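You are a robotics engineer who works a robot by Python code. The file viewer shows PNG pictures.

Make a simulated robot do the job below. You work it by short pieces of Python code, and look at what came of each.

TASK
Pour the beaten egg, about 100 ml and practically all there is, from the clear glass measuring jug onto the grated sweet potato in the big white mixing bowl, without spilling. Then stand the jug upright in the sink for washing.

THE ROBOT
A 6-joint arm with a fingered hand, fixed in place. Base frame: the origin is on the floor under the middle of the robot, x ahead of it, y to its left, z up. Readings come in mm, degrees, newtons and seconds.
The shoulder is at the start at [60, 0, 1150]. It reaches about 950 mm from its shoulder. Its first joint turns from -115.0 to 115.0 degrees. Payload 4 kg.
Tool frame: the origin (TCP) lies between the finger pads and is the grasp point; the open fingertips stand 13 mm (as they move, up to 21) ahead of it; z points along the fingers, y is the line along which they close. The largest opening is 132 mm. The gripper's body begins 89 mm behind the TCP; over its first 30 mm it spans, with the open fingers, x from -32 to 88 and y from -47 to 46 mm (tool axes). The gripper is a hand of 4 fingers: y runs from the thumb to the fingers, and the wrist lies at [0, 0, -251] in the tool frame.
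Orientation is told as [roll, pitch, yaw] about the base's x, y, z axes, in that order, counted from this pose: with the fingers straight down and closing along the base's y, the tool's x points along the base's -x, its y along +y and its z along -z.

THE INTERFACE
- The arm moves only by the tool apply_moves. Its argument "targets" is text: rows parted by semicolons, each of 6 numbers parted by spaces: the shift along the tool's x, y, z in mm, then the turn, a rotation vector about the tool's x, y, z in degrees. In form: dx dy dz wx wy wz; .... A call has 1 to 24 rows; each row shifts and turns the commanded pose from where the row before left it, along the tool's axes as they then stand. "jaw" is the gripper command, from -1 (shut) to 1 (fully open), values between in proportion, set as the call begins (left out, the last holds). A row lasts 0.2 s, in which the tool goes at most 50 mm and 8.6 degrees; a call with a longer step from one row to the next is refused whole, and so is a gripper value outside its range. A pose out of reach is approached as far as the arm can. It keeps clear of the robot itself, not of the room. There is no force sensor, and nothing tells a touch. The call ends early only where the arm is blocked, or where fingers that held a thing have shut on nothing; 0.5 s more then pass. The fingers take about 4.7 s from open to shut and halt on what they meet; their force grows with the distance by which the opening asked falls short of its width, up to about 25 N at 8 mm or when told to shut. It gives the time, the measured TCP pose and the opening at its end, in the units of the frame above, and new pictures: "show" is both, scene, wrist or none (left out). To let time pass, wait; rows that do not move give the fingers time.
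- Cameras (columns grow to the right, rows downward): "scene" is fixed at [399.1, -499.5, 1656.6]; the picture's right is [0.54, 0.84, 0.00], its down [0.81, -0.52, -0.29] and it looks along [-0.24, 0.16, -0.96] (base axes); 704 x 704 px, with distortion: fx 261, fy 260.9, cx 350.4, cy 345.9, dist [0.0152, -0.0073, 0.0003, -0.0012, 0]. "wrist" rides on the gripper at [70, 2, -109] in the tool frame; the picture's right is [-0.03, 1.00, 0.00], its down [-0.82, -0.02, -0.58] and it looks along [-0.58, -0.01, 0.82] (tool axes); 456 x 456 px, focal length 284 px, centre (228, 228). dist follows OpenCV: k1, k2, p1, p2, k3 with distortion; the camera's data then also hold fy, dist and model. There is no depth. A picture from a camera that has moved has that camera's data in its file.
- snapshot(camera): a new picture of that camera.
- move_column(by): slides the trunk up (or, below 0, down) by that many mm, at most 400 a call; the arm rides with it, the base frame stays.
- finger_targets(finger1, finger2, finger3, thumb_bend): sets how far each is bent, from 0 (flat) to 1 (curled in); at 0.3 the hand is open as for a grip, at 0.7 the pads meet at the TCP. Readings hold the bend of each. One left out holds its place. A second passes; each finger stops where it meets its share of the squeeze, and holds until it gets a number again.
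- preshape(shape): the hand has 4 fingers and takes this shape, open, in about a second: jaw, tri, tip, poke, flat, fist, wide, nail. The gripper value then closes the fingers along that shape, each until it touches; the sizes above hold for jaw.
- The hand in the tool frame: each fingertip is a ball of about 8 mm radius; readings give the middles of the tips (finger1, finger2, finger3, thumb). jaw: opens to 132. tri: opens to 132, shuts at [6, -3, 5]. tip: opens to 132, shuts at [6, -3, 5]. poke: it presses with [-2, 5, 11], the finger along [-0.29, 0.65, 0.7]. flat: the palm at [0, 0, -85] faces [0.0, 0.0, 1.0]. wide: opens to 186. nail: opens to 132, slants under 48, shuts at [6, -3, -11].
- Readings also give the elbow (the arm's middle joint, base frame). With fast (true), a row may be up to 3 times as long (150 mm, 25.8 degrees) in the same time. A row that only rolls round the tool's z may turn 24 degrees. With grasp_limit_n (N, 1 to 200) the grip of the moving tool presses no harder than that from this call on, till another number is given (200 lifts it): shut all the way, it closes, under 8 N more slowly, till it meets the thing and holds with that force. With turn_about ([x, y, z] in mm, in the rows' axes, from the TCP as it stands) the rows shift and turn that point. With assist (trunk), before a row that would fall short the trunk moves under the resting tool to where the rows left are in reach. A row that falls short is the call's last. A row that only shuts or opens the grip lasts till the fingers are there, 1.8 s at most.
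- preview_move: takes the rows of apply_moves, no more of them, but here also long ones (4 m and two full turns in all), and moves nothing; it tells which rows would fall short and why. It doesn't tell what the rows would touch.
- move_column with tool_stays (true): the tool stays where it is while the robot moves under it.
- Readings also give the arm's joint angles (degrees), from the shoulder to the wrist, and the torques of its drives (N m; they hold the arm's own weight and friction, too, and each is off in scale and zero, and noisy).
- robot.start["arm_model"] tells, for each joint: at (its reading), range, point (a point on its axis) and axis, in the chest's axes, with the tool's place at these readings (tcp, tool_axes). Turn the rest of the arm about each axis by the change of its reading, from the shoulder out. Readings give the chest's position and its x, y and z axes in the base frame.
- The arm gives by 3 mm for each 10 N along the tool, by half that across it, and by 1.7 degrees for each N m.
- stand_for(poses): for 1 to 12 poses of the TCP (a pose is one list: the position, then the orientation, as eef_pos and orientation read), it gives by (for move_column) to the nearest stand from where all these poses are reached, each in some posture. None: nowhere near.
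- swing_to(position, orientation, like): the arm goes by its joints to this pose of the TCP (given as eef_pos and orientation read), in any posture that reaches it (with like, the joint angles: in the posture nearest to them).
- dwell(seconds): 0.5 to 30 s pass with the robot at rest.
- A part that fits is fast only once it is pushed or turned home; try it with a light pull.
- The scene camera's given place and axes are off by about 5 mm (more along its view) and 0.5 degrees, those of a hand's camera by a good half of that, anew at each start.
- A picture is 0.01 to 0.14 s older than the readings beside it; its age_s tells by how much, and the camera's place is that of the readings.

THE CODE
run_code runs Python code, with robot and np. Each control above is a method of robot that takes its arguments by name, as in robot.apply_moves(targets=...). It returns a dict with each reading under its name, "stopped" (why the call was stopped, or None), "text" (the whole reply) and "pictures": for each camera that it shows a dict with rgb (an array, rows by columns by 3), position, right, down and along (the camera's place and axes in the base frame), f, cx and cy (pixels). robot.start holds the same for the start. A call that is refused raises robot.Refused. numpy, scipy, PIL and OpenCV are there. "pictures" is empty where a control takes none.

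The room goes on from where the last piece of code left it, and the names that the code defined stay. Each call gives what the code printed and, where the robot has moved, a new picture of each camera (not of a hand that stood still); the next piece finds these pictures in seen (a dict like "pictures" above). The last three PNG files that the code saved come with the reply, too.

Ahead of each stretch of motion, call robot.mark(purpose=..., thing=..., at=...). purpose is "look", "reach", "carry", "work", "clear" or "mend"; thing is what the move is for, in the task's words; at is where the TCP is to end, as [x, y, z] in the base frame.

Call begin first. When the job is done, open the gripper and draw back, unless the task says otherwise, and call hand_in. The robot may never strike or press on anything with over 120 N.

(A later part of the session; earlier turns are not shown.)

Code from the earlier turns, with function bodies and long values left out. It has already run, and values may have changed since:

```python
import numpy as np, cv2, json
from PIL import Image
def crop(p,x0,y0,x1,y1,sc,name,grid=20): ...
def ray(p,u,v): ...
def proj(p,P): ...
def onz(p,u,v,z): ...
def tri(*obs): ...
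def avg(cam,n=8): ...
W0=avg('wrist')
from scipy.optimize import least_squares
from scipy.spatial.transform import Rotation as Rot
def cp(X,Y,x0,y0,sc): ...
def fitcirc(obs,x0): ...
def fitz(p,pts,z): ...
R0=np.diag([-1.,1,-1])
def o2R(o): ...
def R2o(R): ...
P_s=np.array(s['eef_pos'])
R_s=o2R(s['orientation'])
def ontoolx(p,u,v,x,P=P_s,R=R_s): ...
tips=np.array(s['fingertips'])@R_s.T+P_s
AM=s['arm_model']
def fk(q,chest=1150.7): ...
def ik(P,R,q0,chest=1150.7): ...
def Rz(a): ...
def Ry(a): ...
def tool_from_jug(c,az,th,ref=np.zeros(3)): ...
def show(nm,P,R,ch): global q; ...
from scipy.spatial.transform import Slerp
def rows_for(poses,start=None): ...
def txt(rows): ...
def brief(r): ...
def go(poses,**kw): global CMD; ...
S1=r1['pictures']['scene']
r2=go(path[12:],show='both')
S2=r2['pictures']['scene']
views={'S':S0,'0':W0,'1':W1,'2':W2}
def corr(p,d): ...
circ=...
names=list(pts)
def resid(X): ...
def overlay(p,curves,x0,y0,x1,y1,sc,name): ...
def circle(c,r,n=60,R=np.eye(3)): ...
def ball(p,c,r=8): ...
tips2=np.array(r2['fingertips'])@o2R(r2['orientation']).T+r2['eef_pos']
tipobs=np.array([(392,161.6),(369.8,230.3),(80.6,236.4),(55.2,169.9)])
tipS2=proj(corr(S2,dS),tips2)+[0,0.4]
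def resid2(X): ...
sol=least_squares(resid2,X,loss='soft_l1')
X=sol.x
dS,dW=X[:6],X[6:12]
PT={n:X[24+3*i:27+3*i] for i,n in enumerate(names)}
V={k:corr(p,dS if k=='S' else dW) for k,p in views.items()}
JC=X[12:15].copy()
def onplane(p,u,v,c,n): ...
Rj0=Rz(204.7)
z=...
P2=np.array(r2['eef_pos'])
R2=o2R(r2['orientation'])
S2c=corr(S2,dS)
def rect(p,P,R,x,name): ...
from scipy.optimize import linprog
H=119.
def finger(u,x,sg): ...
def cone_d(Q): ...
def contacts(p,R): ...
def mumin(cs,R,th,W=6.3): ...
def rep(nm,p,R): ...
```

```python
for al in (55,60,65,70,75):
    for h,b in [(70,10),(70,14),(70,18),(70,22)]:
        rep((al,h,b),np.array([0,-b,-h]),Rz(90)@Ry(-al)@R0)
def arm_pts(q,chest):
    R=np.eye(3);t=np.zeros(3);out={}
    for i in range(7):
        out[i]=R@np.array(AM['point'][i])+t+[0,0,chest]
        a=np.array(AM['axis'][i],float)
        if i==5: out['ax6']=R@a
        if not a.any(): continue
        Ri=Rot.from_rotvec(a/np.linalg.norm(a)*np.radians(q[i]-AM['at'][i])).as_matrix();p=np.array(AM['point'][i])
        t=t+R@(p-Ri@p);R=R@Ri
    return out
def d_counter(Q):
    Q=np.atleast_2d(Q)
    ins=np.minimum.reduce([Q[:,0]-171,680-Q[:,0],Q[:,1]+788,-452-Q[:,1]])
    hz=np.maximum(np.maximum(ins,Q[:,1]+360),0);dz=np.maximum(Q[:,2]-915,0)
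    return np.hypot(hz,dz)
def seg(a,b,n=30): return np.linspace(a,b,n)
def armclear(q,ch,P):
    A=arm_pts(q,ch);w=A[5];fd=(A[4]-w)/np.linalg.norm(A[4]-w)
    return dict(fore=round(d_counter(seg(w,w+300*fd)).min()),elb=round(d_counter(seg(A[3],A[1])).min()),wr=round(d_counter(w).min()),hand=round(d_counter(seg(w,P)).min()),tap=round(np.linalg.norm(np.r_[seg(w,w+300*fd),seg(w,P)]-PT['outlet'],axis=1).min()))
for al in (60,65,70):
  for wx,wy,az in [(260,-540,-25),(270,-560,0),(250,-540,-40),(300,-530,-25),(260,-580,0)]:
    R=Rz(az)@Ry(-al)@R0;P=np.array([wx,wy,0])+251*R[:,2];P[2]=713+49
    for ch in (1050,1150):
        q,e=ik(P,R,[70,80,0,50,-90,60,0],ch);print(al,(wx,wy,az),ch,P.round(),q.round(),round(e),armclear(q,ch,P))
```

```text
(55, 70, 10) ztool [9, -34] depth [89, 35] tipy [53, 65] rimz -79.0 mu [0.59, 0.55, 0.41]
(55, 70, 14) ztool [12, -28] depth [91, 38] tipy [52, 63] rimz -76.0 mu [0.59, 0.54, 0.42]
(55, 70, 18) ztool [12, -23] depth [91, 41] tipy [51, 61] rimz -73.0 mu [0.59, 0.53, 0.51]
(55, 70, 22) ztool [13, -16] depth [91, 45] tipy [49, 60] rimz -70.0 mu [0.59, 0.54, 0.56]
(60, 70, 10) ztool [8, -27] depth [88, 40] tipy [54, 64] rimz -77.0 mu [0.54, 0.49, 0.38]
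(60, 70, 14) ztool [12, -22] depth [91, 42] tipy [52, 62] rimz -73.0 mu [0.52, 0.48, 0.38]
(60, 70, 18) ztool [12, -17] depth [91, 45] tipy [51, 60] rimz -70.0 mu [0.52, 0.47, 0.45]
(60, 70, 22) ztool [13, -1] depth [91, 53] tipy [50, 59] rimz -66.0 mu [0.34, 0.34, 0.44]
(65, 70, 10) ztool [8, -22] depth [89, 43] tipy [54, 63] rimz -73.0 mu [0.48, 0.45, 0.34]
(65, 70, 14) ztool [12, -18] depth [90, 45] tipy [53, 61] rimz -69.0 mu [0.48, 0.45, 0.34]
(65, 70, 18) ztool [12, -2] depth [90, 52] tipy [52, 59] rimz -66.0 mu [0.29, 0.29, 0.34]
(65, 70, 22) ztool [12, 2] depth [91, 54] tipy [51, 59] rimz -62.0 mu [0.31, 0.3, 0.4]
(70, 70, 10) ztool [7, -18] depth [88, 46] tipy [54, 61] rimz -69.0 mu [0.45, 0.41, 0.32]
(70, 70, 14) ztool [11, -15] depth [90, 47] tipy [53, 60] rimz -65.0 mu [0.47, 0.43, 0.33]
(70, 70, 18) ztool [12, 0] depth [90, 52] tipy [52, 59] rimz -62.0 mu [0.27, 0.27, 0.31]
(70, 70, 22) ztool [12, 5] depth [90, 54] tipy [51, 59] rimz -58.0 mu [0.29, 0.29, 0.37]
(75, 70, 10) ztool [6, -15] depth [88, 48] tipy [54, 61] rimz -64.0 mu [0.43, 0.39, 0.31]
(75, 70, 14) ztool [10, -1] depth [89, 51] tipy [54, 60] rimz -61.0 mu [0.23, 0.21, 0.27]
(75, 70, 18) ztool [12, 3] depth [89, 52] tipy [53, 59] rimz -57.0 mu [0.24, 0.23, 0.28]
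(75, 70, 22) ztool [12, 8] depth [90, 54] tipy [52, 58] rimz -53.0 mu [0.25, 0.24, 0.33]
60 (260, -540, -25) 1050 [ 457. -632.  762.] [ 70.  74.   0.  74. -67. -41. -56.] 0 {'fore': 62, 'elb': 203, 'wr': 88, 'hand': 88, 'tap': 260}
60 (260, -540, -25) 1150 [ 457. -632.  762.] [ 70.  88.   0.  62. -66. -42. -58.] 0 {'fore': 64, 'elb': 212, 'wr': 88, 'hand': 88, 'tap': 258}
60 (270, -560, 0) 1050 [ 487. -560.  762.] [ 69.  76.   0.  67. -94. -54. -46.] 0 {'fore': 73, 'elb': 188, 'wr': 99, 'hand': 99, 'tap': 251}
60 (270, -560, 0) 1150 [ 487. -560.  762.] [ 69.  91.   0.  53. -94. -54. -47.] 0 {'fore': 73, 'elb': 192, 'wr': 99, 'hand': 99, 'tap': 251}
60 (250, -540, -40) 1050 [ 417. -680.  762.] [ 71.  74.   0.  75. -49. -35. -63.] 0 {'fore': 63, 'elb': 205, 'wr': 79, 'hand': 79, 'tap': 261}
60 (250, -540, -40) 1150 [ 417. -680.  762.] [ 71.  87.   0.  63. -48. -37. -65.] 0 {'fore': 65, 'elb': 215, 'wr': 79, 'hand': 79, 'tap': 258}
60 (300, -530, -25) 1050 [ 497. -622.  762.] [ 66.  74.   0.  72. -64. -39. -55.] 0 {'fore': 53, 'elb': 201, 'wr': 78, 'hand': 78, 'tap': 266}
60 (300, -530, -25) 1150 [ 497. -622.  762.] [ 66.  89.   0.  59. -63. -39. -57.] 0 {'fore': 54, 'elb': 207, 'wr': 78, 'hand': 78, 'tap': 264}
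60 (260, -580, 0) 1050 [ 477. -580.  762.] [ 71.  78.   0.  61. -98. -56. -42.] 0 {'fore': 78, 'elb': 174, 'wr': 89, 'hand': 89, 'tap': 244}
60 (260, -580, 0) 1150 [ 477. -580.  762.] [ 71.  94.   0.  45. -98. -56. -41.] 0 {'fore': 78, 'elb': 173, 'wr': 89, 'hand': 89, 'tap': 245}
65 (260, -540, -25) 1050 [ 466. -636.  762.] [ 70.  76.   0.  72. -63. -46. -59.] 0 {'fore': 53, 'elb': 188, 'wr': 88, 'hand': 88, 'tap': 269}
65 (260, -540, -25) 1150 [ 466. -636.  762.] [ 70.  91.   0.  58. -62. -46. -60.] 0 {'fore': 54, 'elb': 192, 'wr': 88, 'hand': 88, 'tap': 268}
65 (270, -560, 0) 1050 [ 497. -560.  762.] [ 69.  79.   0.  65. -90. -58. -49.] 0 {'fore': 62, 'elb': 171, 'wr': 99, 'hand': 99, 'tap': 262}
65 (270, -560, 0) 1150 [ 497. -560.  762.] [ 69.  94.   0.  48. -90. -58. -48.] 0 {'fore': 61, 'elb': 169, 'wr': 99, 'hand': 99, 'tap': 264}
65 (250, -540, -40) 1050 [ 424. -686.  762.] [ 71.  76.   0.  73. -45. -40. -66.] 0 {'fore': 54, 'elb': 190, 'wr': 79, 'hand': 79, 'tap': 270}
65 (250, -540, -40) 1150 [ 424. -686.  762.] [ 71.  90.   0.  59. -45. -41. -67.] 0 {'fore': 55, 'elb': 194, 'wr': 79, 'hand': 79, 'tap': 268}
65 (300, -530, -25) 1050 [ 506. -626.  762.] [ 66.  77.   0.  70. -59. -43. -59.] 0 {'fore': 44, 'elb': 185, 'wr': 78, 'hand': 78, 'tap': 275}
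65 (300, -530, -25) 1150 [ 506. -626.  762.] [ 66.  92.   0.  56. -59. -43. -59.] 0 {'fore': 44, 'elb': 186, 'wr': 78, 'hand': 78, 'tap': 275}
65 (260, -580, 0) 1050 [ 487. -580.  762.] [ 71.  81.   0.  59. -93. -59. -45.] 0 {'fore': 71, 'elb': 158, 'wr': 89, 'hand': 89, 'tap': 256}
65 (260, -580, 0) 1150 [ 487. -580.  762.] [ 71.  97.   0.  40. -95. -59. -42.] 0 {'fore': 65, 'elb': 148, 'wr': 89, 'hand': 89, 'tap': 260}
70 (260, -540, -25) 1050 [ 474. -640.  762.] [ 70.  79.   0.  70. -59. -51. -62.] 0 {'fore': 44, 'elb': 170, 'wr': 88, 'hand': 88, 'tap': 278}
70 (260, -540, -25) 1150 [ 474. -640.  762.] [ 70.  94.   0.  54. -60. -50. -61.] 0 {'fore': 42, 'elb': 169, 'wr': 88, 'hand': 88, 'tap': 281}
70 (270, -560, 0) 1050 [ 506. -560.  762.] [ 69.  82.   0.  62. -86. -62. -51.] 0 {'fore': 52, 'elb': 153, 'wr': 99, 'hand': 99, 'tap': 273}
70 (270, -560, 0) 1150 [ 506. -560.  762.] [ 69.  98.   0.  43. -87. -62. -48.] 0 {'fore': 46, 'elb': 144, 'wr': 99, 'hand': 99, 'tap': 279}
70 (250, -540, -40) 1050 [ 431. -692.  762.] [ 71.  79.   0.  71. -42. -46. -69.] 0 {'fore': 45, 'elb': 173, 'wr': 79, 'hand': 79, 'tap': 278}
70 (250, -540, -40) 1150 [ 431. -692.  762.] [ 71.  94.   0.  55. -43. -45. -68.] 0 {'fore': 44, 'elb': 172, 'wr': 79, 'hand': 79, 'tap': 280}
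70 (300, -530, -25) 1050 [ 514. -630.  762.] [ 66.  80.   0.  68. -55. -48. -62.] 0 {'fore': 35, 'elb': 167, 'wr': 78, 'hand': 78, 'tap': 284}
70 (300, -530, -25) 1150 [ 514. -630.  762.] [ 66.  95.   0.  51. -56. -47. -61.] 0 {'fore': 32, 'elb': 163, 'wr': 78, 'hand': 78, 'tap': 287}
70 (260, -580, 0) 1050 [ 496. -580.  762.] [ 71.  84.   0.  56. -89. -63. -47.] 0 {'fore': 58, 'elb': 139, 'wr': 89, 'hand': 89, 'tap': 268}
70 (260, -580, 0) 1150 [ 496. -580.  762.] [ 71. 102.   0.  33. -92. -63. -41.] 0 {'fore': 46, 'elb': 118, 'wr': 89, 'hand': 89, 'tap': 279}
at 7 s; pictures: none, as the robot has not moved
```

```python
ALPHA=63;R_jt=Rz(90)@Ry(-ALPHA)@R0;p_jt=np.array([0,-17.,-62]);LIP=np.array([71.,0,0]);AZ0=204.7
for b in (13,15,17,19,21): rep(b,np.array([0,-b,-62.]),R_jt)
JC=np.array([449.5,-407.4,1033.5])
Pg,Rg=tool_from_jug(JC,AZ0,0);print(Pg,R2o(Rg))
Ppre=Pg-55*Rg[:,2]
qg,e=ik(Pg,Rg,[35,50,0,130,30,-60,-100]);qp,e2=ik(Ppre,Rg,qg);print(qg.round(),e,qp.round(),e2)
def handpts(u=0):
    F=np.vstack([finger(u,x,sg) for x in(18,-18) for sg in(1,-1)])[::4]
    body=[[x,y,z,0] for x in(-32,0,32) for y in(-46,0,46) for z in(-85,-120,-150)]+[[88,y,z,0] for y in(-22,0,22) for z in(-89,-125)]
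    return np.vstack([F,body])
HND=np.array([[-58,0,-12],[-71,0,-10],[-83,0,-11],[-93,0,-19],[-97,0,-36],[-96,0,-57],[-93,0,-75],[-89,0,-86.]])
HND=np.vstack([seg(a,b,5) for a,b in zip(HND[:-1],HND[1:])])
SP=np.vstack([seg([47,34,0],[72,0,0],10),seg([47,-34,0],[72,0,0],10)])
def jugclear(P,R,u=0,c=None,Rj=None):
    c=JC if c is None else c;Rj=Rz(AZ0) if Rj is None else Rj
    h=handpts(u);Wd=h[:,:3]@R.T+P;Q=(Wd-c)@Rj
    return [round(float(v)) for v in ((cone_d(Q)[0]-h[:,3]).min(),(np.linalg.norm(Q[:,None]-HND,axis=2)-6-h[:,3:]).min(),(np.linalg.norm(Q[:,None]-SP,axis=2)-h[:,3:]).min(),(d_counter(Wd)-h[:,3]).min())]
qn=np.array(r2['joint angles'])
for t in np.linspace(0,1,16):
    P,R=fk(qn+(qp-qn)*t);print(round(t,2),P.round(),R2o(R).round(),jugclear(P,R))
for d in (40,20,10,0): print(d,jugclear(Pg-d*Rg[:,2],Rg))
```

```text
13 ztool [11, -21] depth [82, 35] tipy [54, 63] rimz -68.0 mu [0.51, 0.47, 0.35]
15 ztool [12, -19] depth [82, 36] tipy [54, 62] rimz -66.0 mu [0.52, 0.47, 0.37]
17 ztool [12, -16] depth [82, 38] tipy [53, 61] rimz -65.0 mu [0.51, 0.45, 0.4]
19 ztool [12, -15] depth [83, 38] tipy [52, 60] rimz -63.0 mu [0.54, 0.47, 0.44]
21 ztool [12, 0] depth [83, 45] tipy [52, 60] rimz -61.0 mu [0.32, 0.31, 0.39]
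[ 442.39625975 -391.95536098  971.5       ] [-6.36110936e-15 -6.30000000e+01 -6.53000000e+01]
[ 33.  48.   0. 133.  32. -64. -89.] 2.1178871483567158e-05 [ 28.  43.   0. 142.  36. -67. -87.] 1.376127962717379e-05
0.0 [ 473. -391. 1107.] [  -0.  -25. -156.] [59, 89, 93, 174]
0.07 [ 497. -382. 1072.] [  -1.  -19. -146.] [40, 63, 85, 139]
0.13 [ 520. -369. 1041.] [  -0.  -13. -137.] [15, 53, 85, 111]
0.2 [ 540. -355. 1013.] [   2.   -8. -129.] [21, 51, 101, 89]
0.27 [ 557. -342.  991.] [   6.   -4. -122.] [30, 45, 116, 70]
0.33 [ 571. -330.  972.] [  11.   -3. -115.] [40, 40, 129, 53]
0.4 [ 580. -320.  958.] [  16.   -3. -110.] [44, 37, 133, 43]
0.47 [ 585. -314.  947.] [  21.   -5. -105.] [47, 37, 132, 37]
0.53 [ 584. -311.  940.] [  26.   -8. -102.] [47, 40, 128, 32]
0.6 [ 577. -312.  936.] [ 29. -14. -99.] [47, 44, 122, 24]
0.67 [ 564. -316.  935.] [ 31. -20. -97.] [35, 46, 116, 14]
0.73 [ 545. -322.  938.] [ 31. -28. -95.] [14, 51, 107, 1]
0.8 [ 520. -329.  945.] [ 30. -37. -93.] [-7, 46, 93, 2]
0.87 [ 491. -337.  957.] [ 26. -46. -89.] [-14, 30, 71, 2]
0.93 [ 457. -343.  974.] [ 17. -55. -81.] [3, 26, 46, 22]
1.0 [ 422. -347.  996.] [ -0. -63. -65.] [28, 41, 33, 56]
40 [22, 31, 31, 49]
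20 [16, 18, 27, 40]
10 [14, 13, 25, 35]
0 [12, 9, 23, 31]
at 7 s; pictures: none, as the robot has not moved
```

```python
BC=np.array([729.8,-479.6,1041.5]);BR=137.5
def bowlclear(Wd,rad=0):
    r=np.hypot(*(Wd[:,:2]-BC[:2]).T);return np.min(np.hypot(r-BR+3,np.maximum(Wd[:,2]-BC[2],0))-3-rad)
back=-np.array([Rg[0,2],Rg[1,2],0]);back/=np.linalg.norm(back)
for d,up in [(70,60),(80,80),(90,60),(70,110),(90,100),(100,40)]:
    Pv=Pg+d*back+[0,0,up];qv,e=ik(Pv,Rg,qg)
    L=[fk(qn+(qv-qn)*t) for t in np.linspace(0,1,31)]
    print(d,up,Pv.round(),qv.round(),np.min([jugclear(*a,u=-.15) for a in L],0),'minz',round(min(a[0][2] for a in L)),'bowl',round(min(bowlclear(handpts(-.15)[:,:3]@R.T+P) for P,R in L)))
```

```text
70 60 [ 413. -328. 1032.] [ 26.  35.   0. 146.  39. -64. -89.] [ 4 53 35 33] minz 964 bowl 6
80 80 [ 409. -319. 1052.] [ 24.  31.   0. 147.  42. -62. -91.] [10 59 38 54] minz 983 bowl 9
90 60 [ 405. -310. 1032.] [ 23.  35.   0. 149.  41. -66. -87.] [25 59 54 44] minz 959 bowl 11
70 110 [ 413. -328. 1082.] [ 26.  26.   0. 145.  43. -56. -97.] [-6 45 33 77] minz 1014 bowl 9
90 100 [ 405. -310. 1072.] [ 23.  27.   0. 148.  44. -59. -94.] [16 63 47 75] minz 1002 bowl 13
100 40 [ 401. -301. 1012.] [ 22.  39.   0. 150.  41. -70. -83.] [34 56 71 39] minz 934 bowl 12
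at 7 s; pictures: none, as the robot has not moved
```

```python
from scipy.optimize import minimize
HP=handpts(-.15)
def clear_all(P,R):
    Wd=HP[:,:3]@R.T+P;Q=(Wd-JC)@Rz(AZ0)
    return min((cone_d(Q)[0]-HP[:,3]).min(),(np.linalg.norm(Q[:,None]-HND[::3],axis=2)-6-HP[:,3:]).min(),(d_counter(Wd)-HP[:,3]).min(),bowlclear(Wd,HP[:,3]))
idx=[0,1,3,4,5,6]
def cost(x,verbose=False):
    qv=np.zeros(7);qv[idx]=x
    L=[fk(qn+(qv-qn)*t) for t in np.linspace(0,1,11)]
    cl=np.array([clear_all(*a) for a in L]);L.append((Ppre,Rg))
    ln=sum(np.linalg.norm(a[0]-b[0]) for a,b in zip(L,L[1:]));rot=sum(np.degrees(Rot.from_matrix(a[1].T@b[1]).magnitude()) for a,b in zip(L,L[1:]))
    if verbose:
        for a,c in zip(L,cl): print(a[0].round(),R2o(a[1]).round(),round(c))
        print(ln,rot)
    return ln+2*rot+5*(np.maximum(0,52-cl)**2).sum()+5*max(0,qv[5]+30)**2+5*max(0,qv[3]-141)**2+0.3*abs(qv[4]-36)
import time;t0=time.time()
o=minimize(cost,[15,25,130,40,-35,-80],method='BFGS',options=dict(maxiter=40,eps=.05));print(o.x.round(1),time.time()-t0);cost(o.x,True)
```

```text
[ 34.3   7.1 141.7  17.9 -29.  -27.3] 3.2653236389160156
[ 473. -391. 1107.] [  -0.  -25. -156.] 67
[ 491. -382. 1095.] [   2.  -17. -148.] 62
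[ 507. -369. 1088.] [   5.  -11. -142.] 52
[ 521. -354. 1086.] [  10.   -6. -136.] 52
[ 530. -340. 1088.] [  16.   -2. -131.] 52
[ 534. -328. 1095.] [  23.    0. -127.] 55
[ 532. -318. 1105.] [  31.    1. -124.] 58
[ 522. -312. 1118.] [  38.   -1. -122.] 61
[ 503. -308. 1133.] [  45.   -4. -122.] 64
[ 476. -306. 1150.] [  52.   -9. -123.] 72
[ 440. -305. 1168.] [  58.  -14. -126.] 89
402.4599170131028 154.72590088676588
at 7 s; pictures: none, as the robot has not moved
```

```python
for j7 in (-60,-80,-100):
    o2=minimize(lambda x:cost(np.r_[x,j7]),[28,10,138,30,-32],method='BFGS',options=dict(maxiter=40,eps=.05));print(j7,o2.x.round(1),o2.fun);cost(np.r_[o2.x,j7],True)
print(o.fun)
```

```text
-60 [ 33.8   5.  141.6  24.3 -29. ] 741.971341265578
[ 473. -391. 1107.] [  -0.  -25. -156.] 67
[ 493. -379. 1097.] [   0.  -17. -145.] 60
[ 511. -364. 1092.] [   4.  -10. -136.] 52
[ 526. -348. 1092.] [  10.   -5. -127.] 54
[ 536. -333. 1096.] [  16.   -3. -120.] 52
[ 540. -321. 1106.] [  24.   -4. -114.] 52
[ 537. -312. 1118.] [  31.   -7. -109.] 55
[ 526. -308. 1133.] [  38.  -12. -107.] 59
[ 505. -306. 1149.] [  44.  -20. -107.] 69
[ 473. -307. 1166.] [  48.  -28. -108.] 80
[ 432. -309. 1183.] [  52.  -38. -111.] 100
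438.1245740307351 146.3721156940231
-80 [ 33.3   4.2 141.6  28.3 -29.1] 755.5853663802433
[ 473. -391. 1107.] [  -0.  -25. -156.] 67
[ 494. -377. 1097.] [  -0.  -16. -143.] 58
[ 513. -360. 1093.] [   3.  -10. -132.] 52
[ 529. -343. 1094.] [   9.   -5. -122.] 54
[ 540. -328. 1100.] [  17.   -4. -113.] 52
[ 545. -315. 1110.] [  24.   -6. -105.] 53
[ 541. -308. 1124.] [  31.  -12. -100.] 56
[ 529. -304. 1139.] [ 36. -19. -97.] 65
[ 506. -304. 1156.] [ 40. -29. -96.] 73
[ 472. -307. 1172.] [ 42. -39. -96.] 87
[ 428. -311. 1189.] [ 40. -51. -96.] 115
458.7401942044404 144.21527911094645
-100 [ 33.9   3.5 141.5  35.4 -29.2] 773.8142465777519
[ 473. -391. 1107.] [  -0.  -25. -156.] 67
[ 495. -375. 1097.] [  -1.  -16. -141.] 57
[ 515. -357. 1093.] [   3.   -9. -128.] 52
[ 532. -339. 1095.] [   9.   -4. -117.] 54
[ 544. -323. 1103.] [  17.   -4. -107.] 52
[ 548. -312. 1115.] [ 24.  -8. -99.] 53
[ 544. -307. 1129.] [ 30. -15. -93.] 59
[ 529. -306. 1145.] [ 34. -24. -90.] 68
[ 502. -310. 1161.] [ 35. -35. -88.] 76
[ 463. -316. 1176.] [ 32. -47. -85.] 97
[ 412. -322. 1190.] [ 21. -59. -77.] 134
479.8612889486739 144.45728129180296
725.2331960689826
at 7 s; pictures: none, as the robot has not moved
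```

```python
qv=np.array([33.5,3.5,0,141,35,-30,-102.]);Pv,Rv=fk(qv);cost(qv[idx],True)
Ppre=Pg-50*Rg[:,2]
sl=Slerp([0,1],Rot.from_matrix([Rv,Rg]));path2=[];q=qv
for i in range(1,11):
    u=i/10;u=1-(1-u)**1.4
    C1=Pv+[22,-6,-70];C2=Ppre-25*Rg[:,2]+[10,0,25]
    p=(1-u)**3*Pv+3*u*(1-u)**2*C1+3*u*u*(1-u)*C2+u**3*Ppre;R=sl(min(1,u*1.2)).as_matrix();path2.append((p,R))
    q,e=ik(p,R,q);print(p.round(),q.round(),jugclear(p,R,-.05))
```

```text
[ 473. -391. 1107.] [  -0.  -25. -156.] 67
[ 496. -375. 1097.] [  -1.  -16. -141.] 56
[ 517. -357. 1094.] [   3.   -9. -128.] 52
[ 535. -339. 1097.] [   9.   -5. -116.] 54
[ 547. -324. 1105.] [  17.   -5. -106.] 52
[ 552. -313. 1117.] [ 25.  -9. -98.] 55
[ 548. -307. 1132.] [ 31. -16. -92.] 62
[ 533. -307. 1149.] [ 34. -26. -88.] 69
[ 506. -311. 1166.] [ 35. -37. -86.] 80
[ 468. -317. 1182.] [ 31. -49. -82.] 103
[ 417. -323. 1197.] [ 18. -61. -73.] 140
489.9339334277323 146.2646562548072
[ 424. -325. 1167.] [  31.    9.    0.  142.   35.  -37. -100.] [109, 158, 111, 218]
[ 428. -327. 1137.] [ 30.  15.   0. 143.  35. -43. -97.] [82, 130, 85, 189]
[ 429. -330. 1108.] [ 29.  20.   0. 144.  36. -49. -95.] [59, 105, 62, 162]
[ 429. -332. 1081.] [ 28.  26.   0. 144.  36. -54. -93.] [42, 86, 47, 136]
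[ 428. -335. 1057.] [ 28.  31.   0. 144.  36. -58. -91.] [36, 71, 40, 114]
[ 426. -338. 1036.] [ 27.  35.   0. 143.  37. -61. -90.] [31, 56, 32, 95]
[ 425. -342. 1020.] [ 27.  38.   0. 142.  38. -63. -89.] [28, 46, 28, 80]
[ 424. -346. 1008.] [ 28.  40.   0. 142.  37. -65. -88.] [29, 42, 29, 68]
[ 424. -349.  999.] [ 28.  42.   0. 142.  36. -66. -88.] [29, 40, 32, 59]
[ 424. -351.  994.] [ 29.  43.   0. 141.  35. -66. -87.] [29, 39, 34, 54]
at 7 s; pictures: none, as the robot has not moved
```

```python
robot.mark(purpose='reach',thing='clear glass measuring jug',at=Pg.round().tolist())
r=robot.swing_to(position=Pv.round(1).tolist(),orientation=R2o(Rv).round(2).tolist(),like=qv.tolist());brief(r)
err=np.linalg.norm(np.array(r['eef_pos'])-Pv);print(err)
if r['stopped'] is None and err<5 and r['joint angles'][5]<-20:
    CMD=[Pv.copy(),Rv.copy()]
    r3=go(path2,jaw=0.45,show='both');W3=r3['pictures']['wrist'];S3=r3['pictures']['scene']
```

```text
{'stopped': None, 't': 10.3, 'eef_pos': [416.7, -323.2, 1196.3], 'orientation': [18.8, -60.3, -73.5], 'gripper_width': 161.7, 'bend': [0.16, 0.16, 0.16, 0.08], 'fingertips': [[18.4, 89.4, -4.2], [-17.6, 88.7, -3.4], [-18.9, -89.1, -4.8], [17.8, -89.6, -4.7]], 'joint angles': [33.8, 3.5, 0.0, 141.0, 33.9, -29.8, -101.2], 'joint torques': [0.12, -4.62, 0.2, -7.04, -0.03, -0.83, -0.06], 'chest position': [0.6, 0.3, 1150.7]}
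1.1180997272112385
{'stopped': None, 't': 12.6, 'eef_pos': [424.9, -350.1, 994.1], 'orientation': [0.2, -63.1, -65.5], 'gripper_width': 132.8, 'bend': [0.29, 0.29, 0.29, 0.3], 'fingertips': [[17.7, 74.6, 4.3], [-17.5, 75.2, 4.3], [-17.8, -74.9, 4.9], [18.3, -75.7, 3.7]], 'joint angles': [28.6, 43.0, 0.0, 141.2, 35.5, -66.5, -87.2], 'joint torques': [0.39, -11.25, -0.09, -1.41, 0.16, -0.96, -0.05], 'chest position': [0.7, 0.3, 1150.7]}
err [ 1.1  1.4 -0.1] [-0.05 -0.12 -0.02]
at 13 s; pictures: scene, wrist
```

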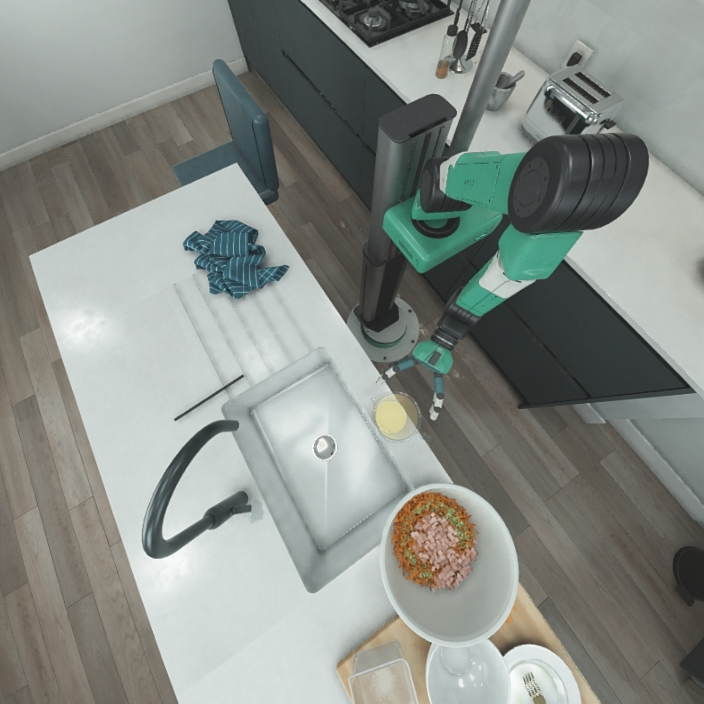

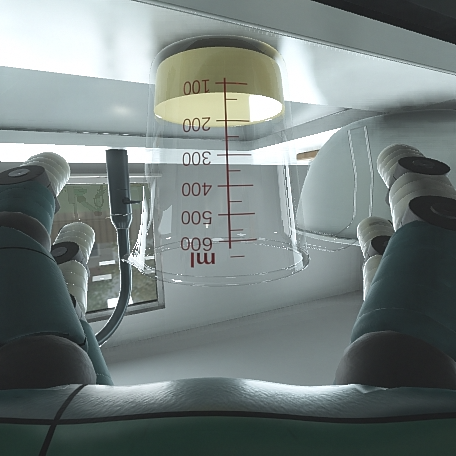

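```python
W3=robot.snapshot(camera='wrist')['pictures']['wrist']
def jugcurves(c,Rj):
    T=lambda Q:np.array(Q)@Rj.T+c
    return [(T(circle([0,0,0],58,90)),(255,0,0)),(T(circle([0,0,-H],42.5)),(0,255,0)),(T(HND),(255,0,255)),(T(SP),(255,0,0)),(T(circle([0,0,-92.4],41)),(0,0,255))]
overlay(corr(W3,dW),jugcurves(JC,Rz(AZ0))+[(circle(BC,BR,200),(255,255,0))],100,10,400,310,4,'a.png')
```

```text
at 13 s; pictures: a.png
```

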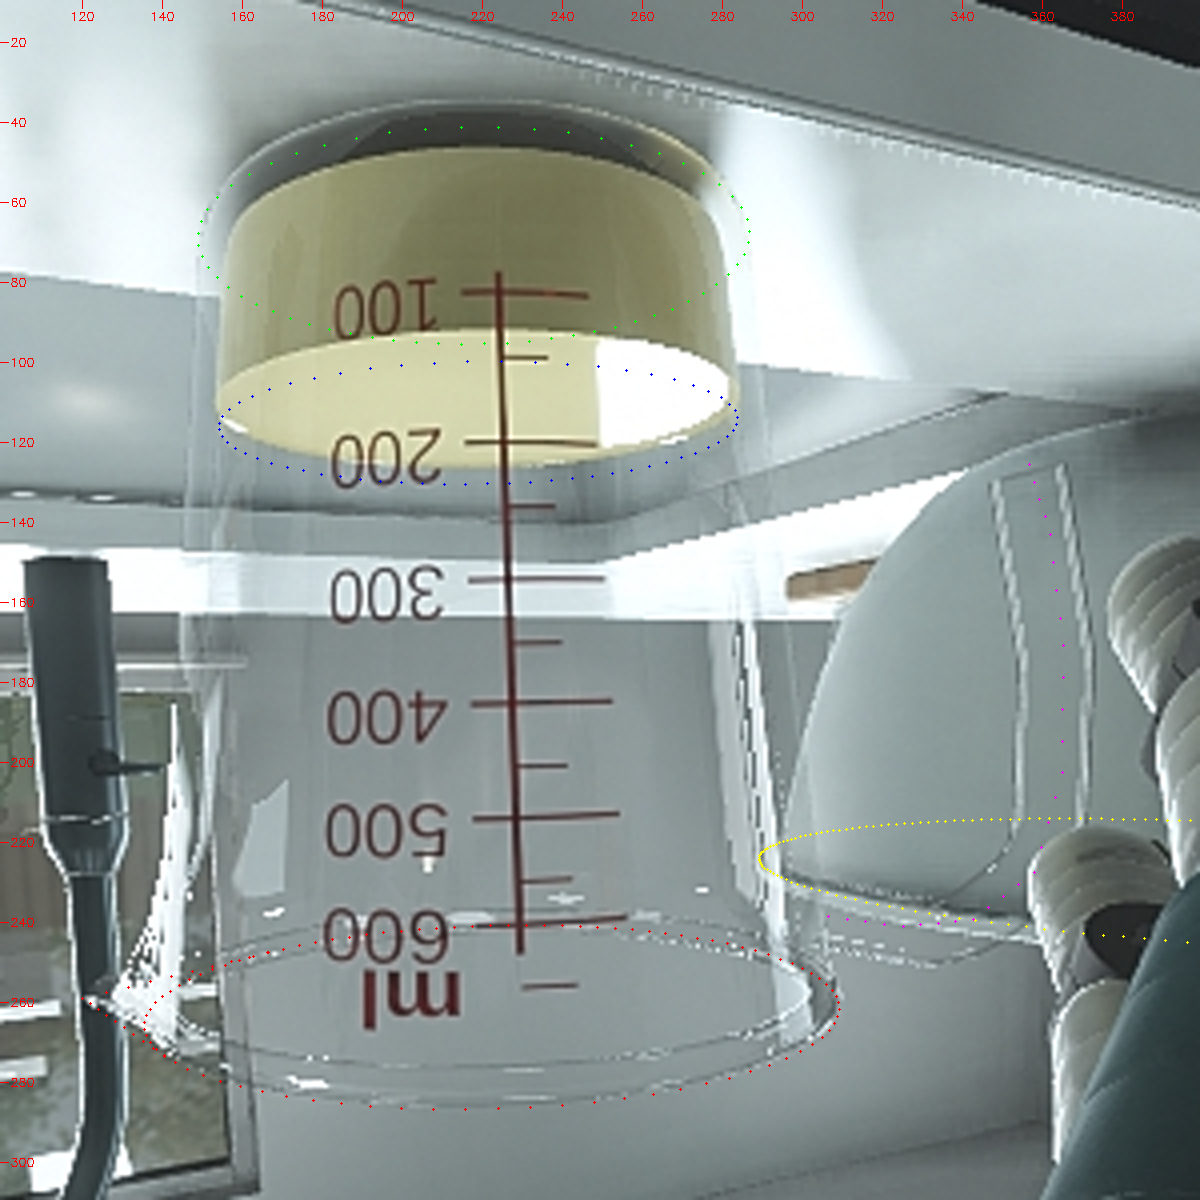

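```python
H=121.5;JC[2]=1033.0
Pg,Rg=tool_from_jug(JC,AZ0,0);Pg=Pg+[-0.7,-0.5,0]
a=CMD[0].copy()
r=go([(a+(Pg-a)*u,Rg) for u in (.25,.55,.8,.95,1)],jaw=0.4)
tq_empty=r['joint torques']
if r['stopped'] is None:
    r4=go([(Pg,Rg)]*2,jaw=-1,show='both');W4=r4['pictures']['wrist']
    overlay(corr(W4,dW),jugcurves(JC,Rz(AZ0)),0,60,456,400,3,'a.png');crop(r4['pictures']['scene'],350,350,470,470,8,'b.png')
```

```text
{'stopped': None, 't': 13.8, 'eef_pos': [442.6, -392.7, 970.7], 'orientation': [0.3, -63.1, -65.5], 'gripper_width': 130.4, 'bend': [0.3, 0.3, 0.3, 0.31], 'fingertips': [[18.1, 72.9, 5.0], [-17.3, 73.0, 5.2], [-17.8, -72.6, 5.1], [18.1, -72.5, 5.2]], 'joint angles': [33.3, 47.7, 0.0, 133.5, 31.6, -64.1, -89.1], 'joint torques': [0.4, -11.53, 0.4, -2.41, 0.1, -0.85, -0.03], 'chest position': [0.6, 0.4, 1150.7]}
err [ 0.9 -0.2 -0.3] [-0.03 -0.17  0.07]
{'stopped': None, 't': 17.0, 'eef_pos': [441.3, -392.6, 971.3], 'orientation': [0.3, -62.8, -65.5], 'gripper_width': 86.3, 'bend': [0.47, 0.42, 0.41, 0.45], 'fingertips': [[18.1, 44.6, 6.8], [-17.9, 52.7, 5.1], [-18.5, -56.3, 5.7], [18.8, -49.4, 5.5]], 'joint angles': [33.4, 47.6, 0.0, 133.6, 31.5, -63.8, -89.2], 'joint torques': [1.36, -12.18, 0.2, -2.99, 0.61, -1.27, -0.1], 'chest position': [0.6, 0.5, 1150.6]}
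err [-0.4 -0.1  0.3] [ 0.24 -0.04  0.07]
at 17 s; pictures: scene, wrist, a.png, b.png
```

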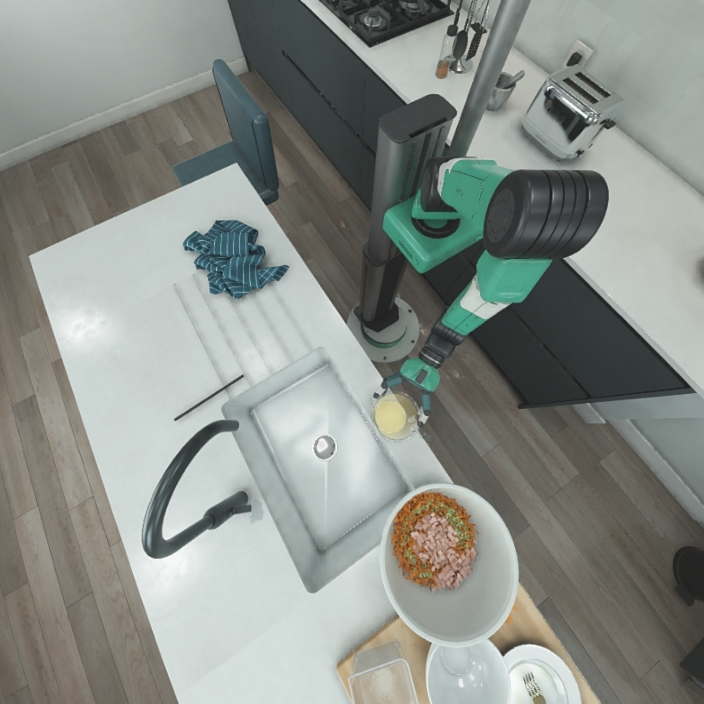

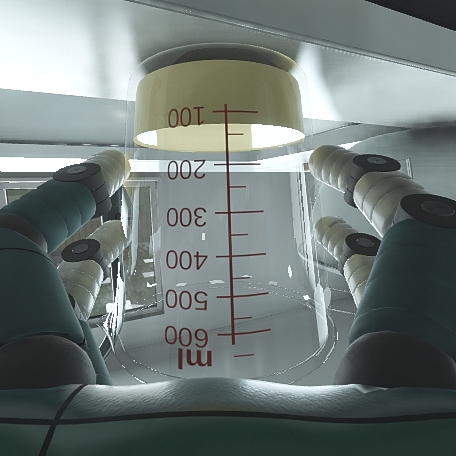

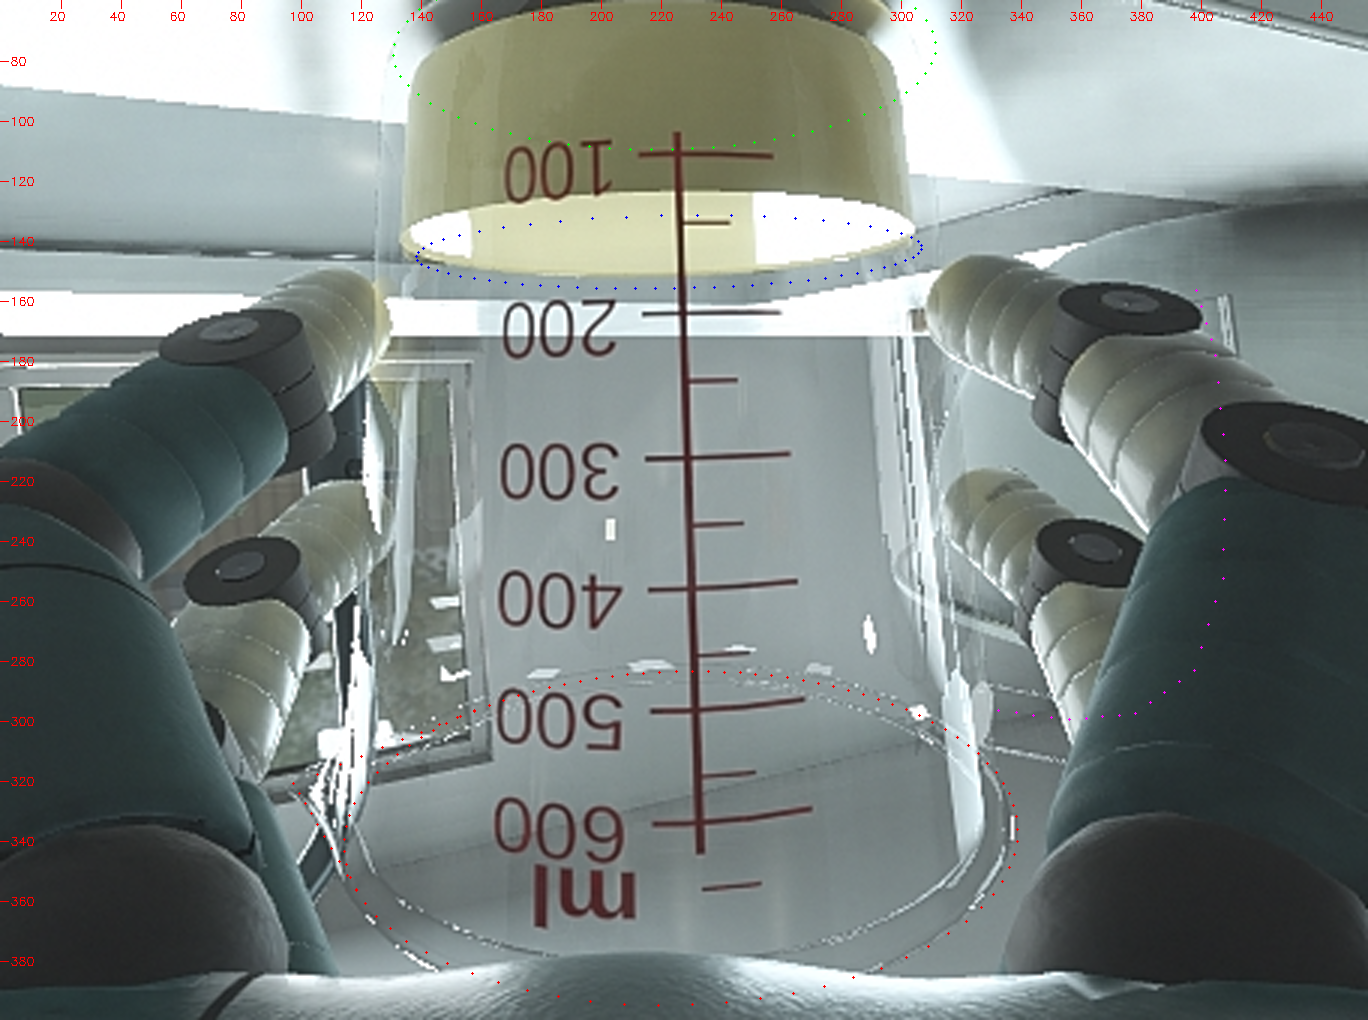

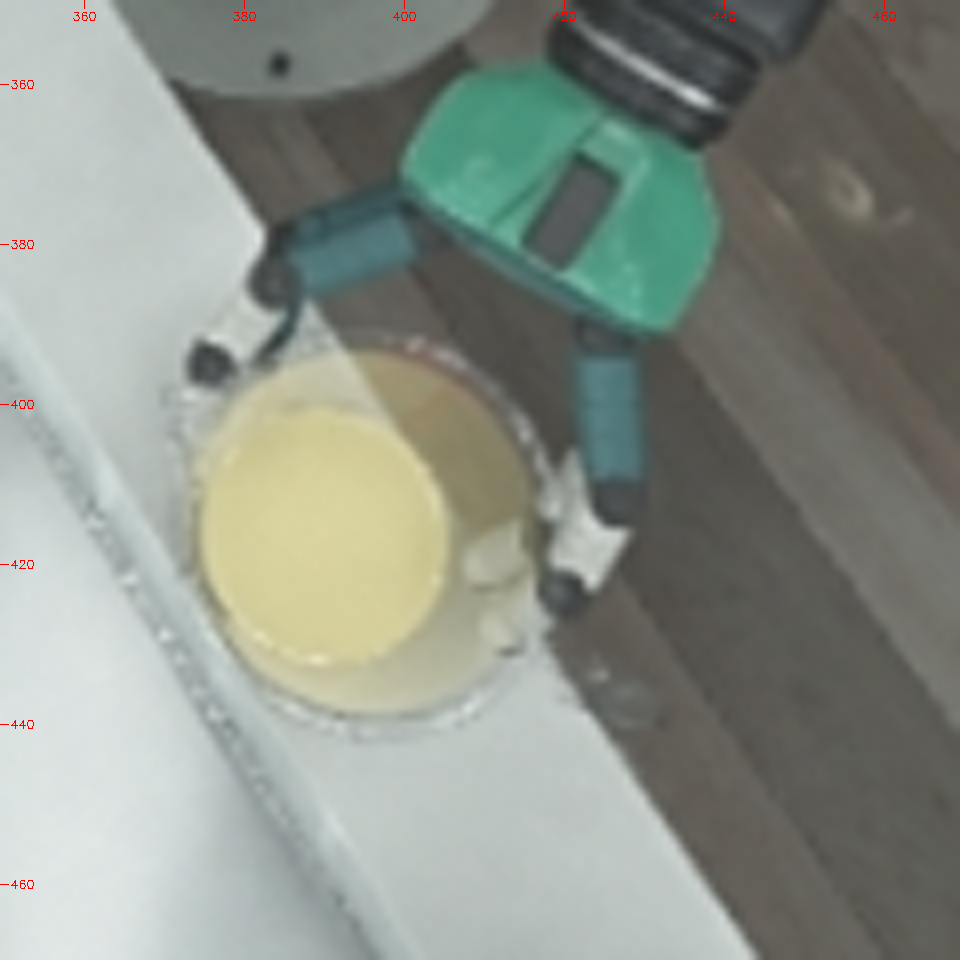

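```python
def marks(p,pred):
    # refine the crossings of the scale's spine with its ticks
    g=p['rgb'][...,1].astype(np.float32);out=[]
    for u,v in pred:
        for it in range(2):
            pa=cv2.getRectSubPix(g,(9,11),(float(u+7),float(v))).mean(1);w=np.maximum(np.median(pa)-pa,0);w=np.maximum(w-.3*w.max(),0);v=v+(w*np.arange(-5,6)).sum()/w.sum()
            pb=cv2.getRectSubPix(g,(11,4),(float(u),float(v+5))).mean(0)+cv2.getRectSubPix(g,(11,4),(float(u),float(v-4.5))).mean(0);w=np.maximum(np.median(pb)-pb,0);w=np.maximum(w-.3*w.max(),0);u=u+(w*np.arange(-5,6)).sum()/w.sum()
        out.append((u,v))
    return np.array(out)
m3=marks(W3,[cp(*a,100,10,4) for a in [(499,292),(503,441),(508,578),(512,703),(516,818),(520,924)]])
m4=marks(W4,[cp(*a,0,60,3) for a in [(679,154),(683,312),(688,457),(692,588),(696,711),(699,822)]])
def oncone(p,u,v):
    o,d=ray(p,u,v);o=(o-JC)@Rz(AZ0);d=d@Rz(AZ0)
    for t in np.arange(50,300,.05):
        Q=o+d*t
        if np.hypot(Q[0],Q[1])<=56.5+Q[2]*(56.5-42.5)/H: return Q
M3=np.array([oncone(corr(W3,dW),*a) for a in m3]);print(M3.round(1))
print((proj(corr(W4,dW),M3@Rz(AZ0).T+JC)-m4).round(1))
def markfit(p,m,c,Rj):
    f=lambda x:(proj(corr(p,dW),((M3+[0,0,62])@Rot.from_rotvec([x[3],x[4],0],degrees=True).as_matrix().T-[0,0,62]+x[:3])@Rj.T+c)-m).ravel()
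    r=least_squares(f,np.zeros(5));return r.x.round(2),np.abs(r.fun).max().round(2)
print(markfit(W4,m4,JC,Rz(AZ0)))
time.sleep(2.5)
rs=robot.snapshot(camera='wrist');print(rs['text'][:600]);W4b=rs['pictures']['wrist'];print(markfit(W4b,marks(W4b,m4),JC,Rz(AZ0)))
tj=((np.array(r4['fingertips'])@o2R(r4['orientation']).T+r4['eef_pos'])-JC)@Rz(AZ0);print(tj.round(1))
def cs_from_tips(tj):
    d,c,n=cone_d(tj);return [(c[i],-n[i],0,0) for i in range(4)]
print([mumin(cs_from_tips(tj),R_jt,t) for t in (0,70,115)],[mumin(cs_from_tips(tj+[0,13,0]),R_jt,t) for t in (0,70,115)])
```

```text
[[ -4.2 -44.9 -98.8]
 [ -4.3 -46.9 -80.9]
 [ -4.6 -48.7 -65.8]
 [ -4.7 -50.6 -49.2]
 [ -4.9 -52.2 -35. ]
 [ -5.2 -53.7 -22. ]]
[[ 5.8 -0.9]
 [ 5.4 -1.4]
 [ 5.4 -6.3]
 [ 5.4 -2.3]
 [ 5.4 -2.4]
 [ 5.4 -3.5]]
(array([ 1.94, -1.3 , -1.08, -2.54, -0.01]), np.float64(2.8))
taken
(array([ 1.94, -1.28, -1.13, -2.64, -0.02]), np.float64(2.73))
[[-43.4 -19.1 -80.8]
 [-51.4  -4.2 -48. ]
 [ 57.6  -3.3 -48. ]
 [ 50.6 -20.5 -81.1]]
[2, 0.55, 0.62] [0.38, 0.16, 0.24]
at 17 s; pictures: none, as the robot has not moved
```

```python
JC=JC+Rz(AZ0)@[1.9,0,0]
Pg2=Pg+Rz(AZ0)@[2.2,13,0]
robot.mark(purpose='mend',thing='clear glass measuring jug',at=Pg2.round().tolist())
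r=go([(Pg,Rg)],jaw=0.27)
r=go([((Pg+Pg2)/2,Rg),(Pg2,Rg)])
r5=go([(Pg2,Rg)],jaw=-1,show='both');W5=r5['pictures']['wrist']
overlay(corr(W5,dW),jugcurves(JC,Rz(AZ0)),0,0,456,400,3,'a.png');crop(r5['pictures']['scene'],350,350,470,470,8,'b.png')
```

```text
{'stopped': None, 't': 18.3, 'eef_pos': [441.3, -392.9, 971.6], 'orientation': [0.3, -63.2, -65.5], 'gripper_width': 119.7, 'bend': [0.34, 0.34, 0.34, 0.33], 'fingertips': [[18.2, 67.3, 4.8], [-17.9, 67.7, 5.0], [-17.9, -67.6, 5.1], [20.0, -67.4, 6.0]], 'joint angles': [33.4, 47.7, 0.0, 133.6, 31.5, -64.2, -89.1], 'joint torques': [0.09, -11.56, 0.09, -1.86, 0.1, -0.92, -0.03], 'chest position': [0.5, 0.4, 1150.7]}
err [-0.4 -0.4  0.6] [-0.13 -0.21  0.07]
{'stopped': None, 't': 19.2, 'eef_pos': [443.9, -405.1, 970.2], 'orientation': [0.3, -63.2, -65.5], 'gripper_width': 119.8, 'bend': [0.34, 0.34, 0.34, 0.33], 'fingertips': [[18.2, 67.3, 4.8], [-17.9, 67.7, 5.0], [-17.9, -67.6, 5.1], [20.0, -67.4, 6.0]], 'joint angles': [34.8, 47.8, 0.0, 131.9, 30.5, -62.9, -90.0], 'joint torques': [-0.37, -11.96, 0.21, -2.94, 0.22, -0.79, -0.09], 'chest position': [0.5, 0.4, 1150.7]}
err [-1.2  0.1 -0.8] [-0.13 -0.21  0.07]
{'stopped': None, 't': 21.8, 'eef_pos': [444.4, -405.2, 969.9], 'orientation': [0.2, -62.8, -65.5], 'gripper_width': 85.9, 'bend': [0.44, 0.42, 0.43, 0.45], 'fingertips': [[18.2, 50.4, 4.9], [-17.9, 54.8, 6.7], [-18.0, -52.2, 4.7], [18.2, -48.6, 4.9]], 'joint angles': [34.7, 47.7, 0.0, 131.8, 30.6, -62.5, -90.1], 'joint torques': [0.39, -12.58, 0.12, -2.18, 0.49, -0.99, -0.11], 'chest position': [0.6, 0.3, 1150.7]}
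err [-0.7 -0.  -1.1] [ 0.22  0.   -0.02]
at 22 s; pictures: scene, wrist, a.png, b.png
```

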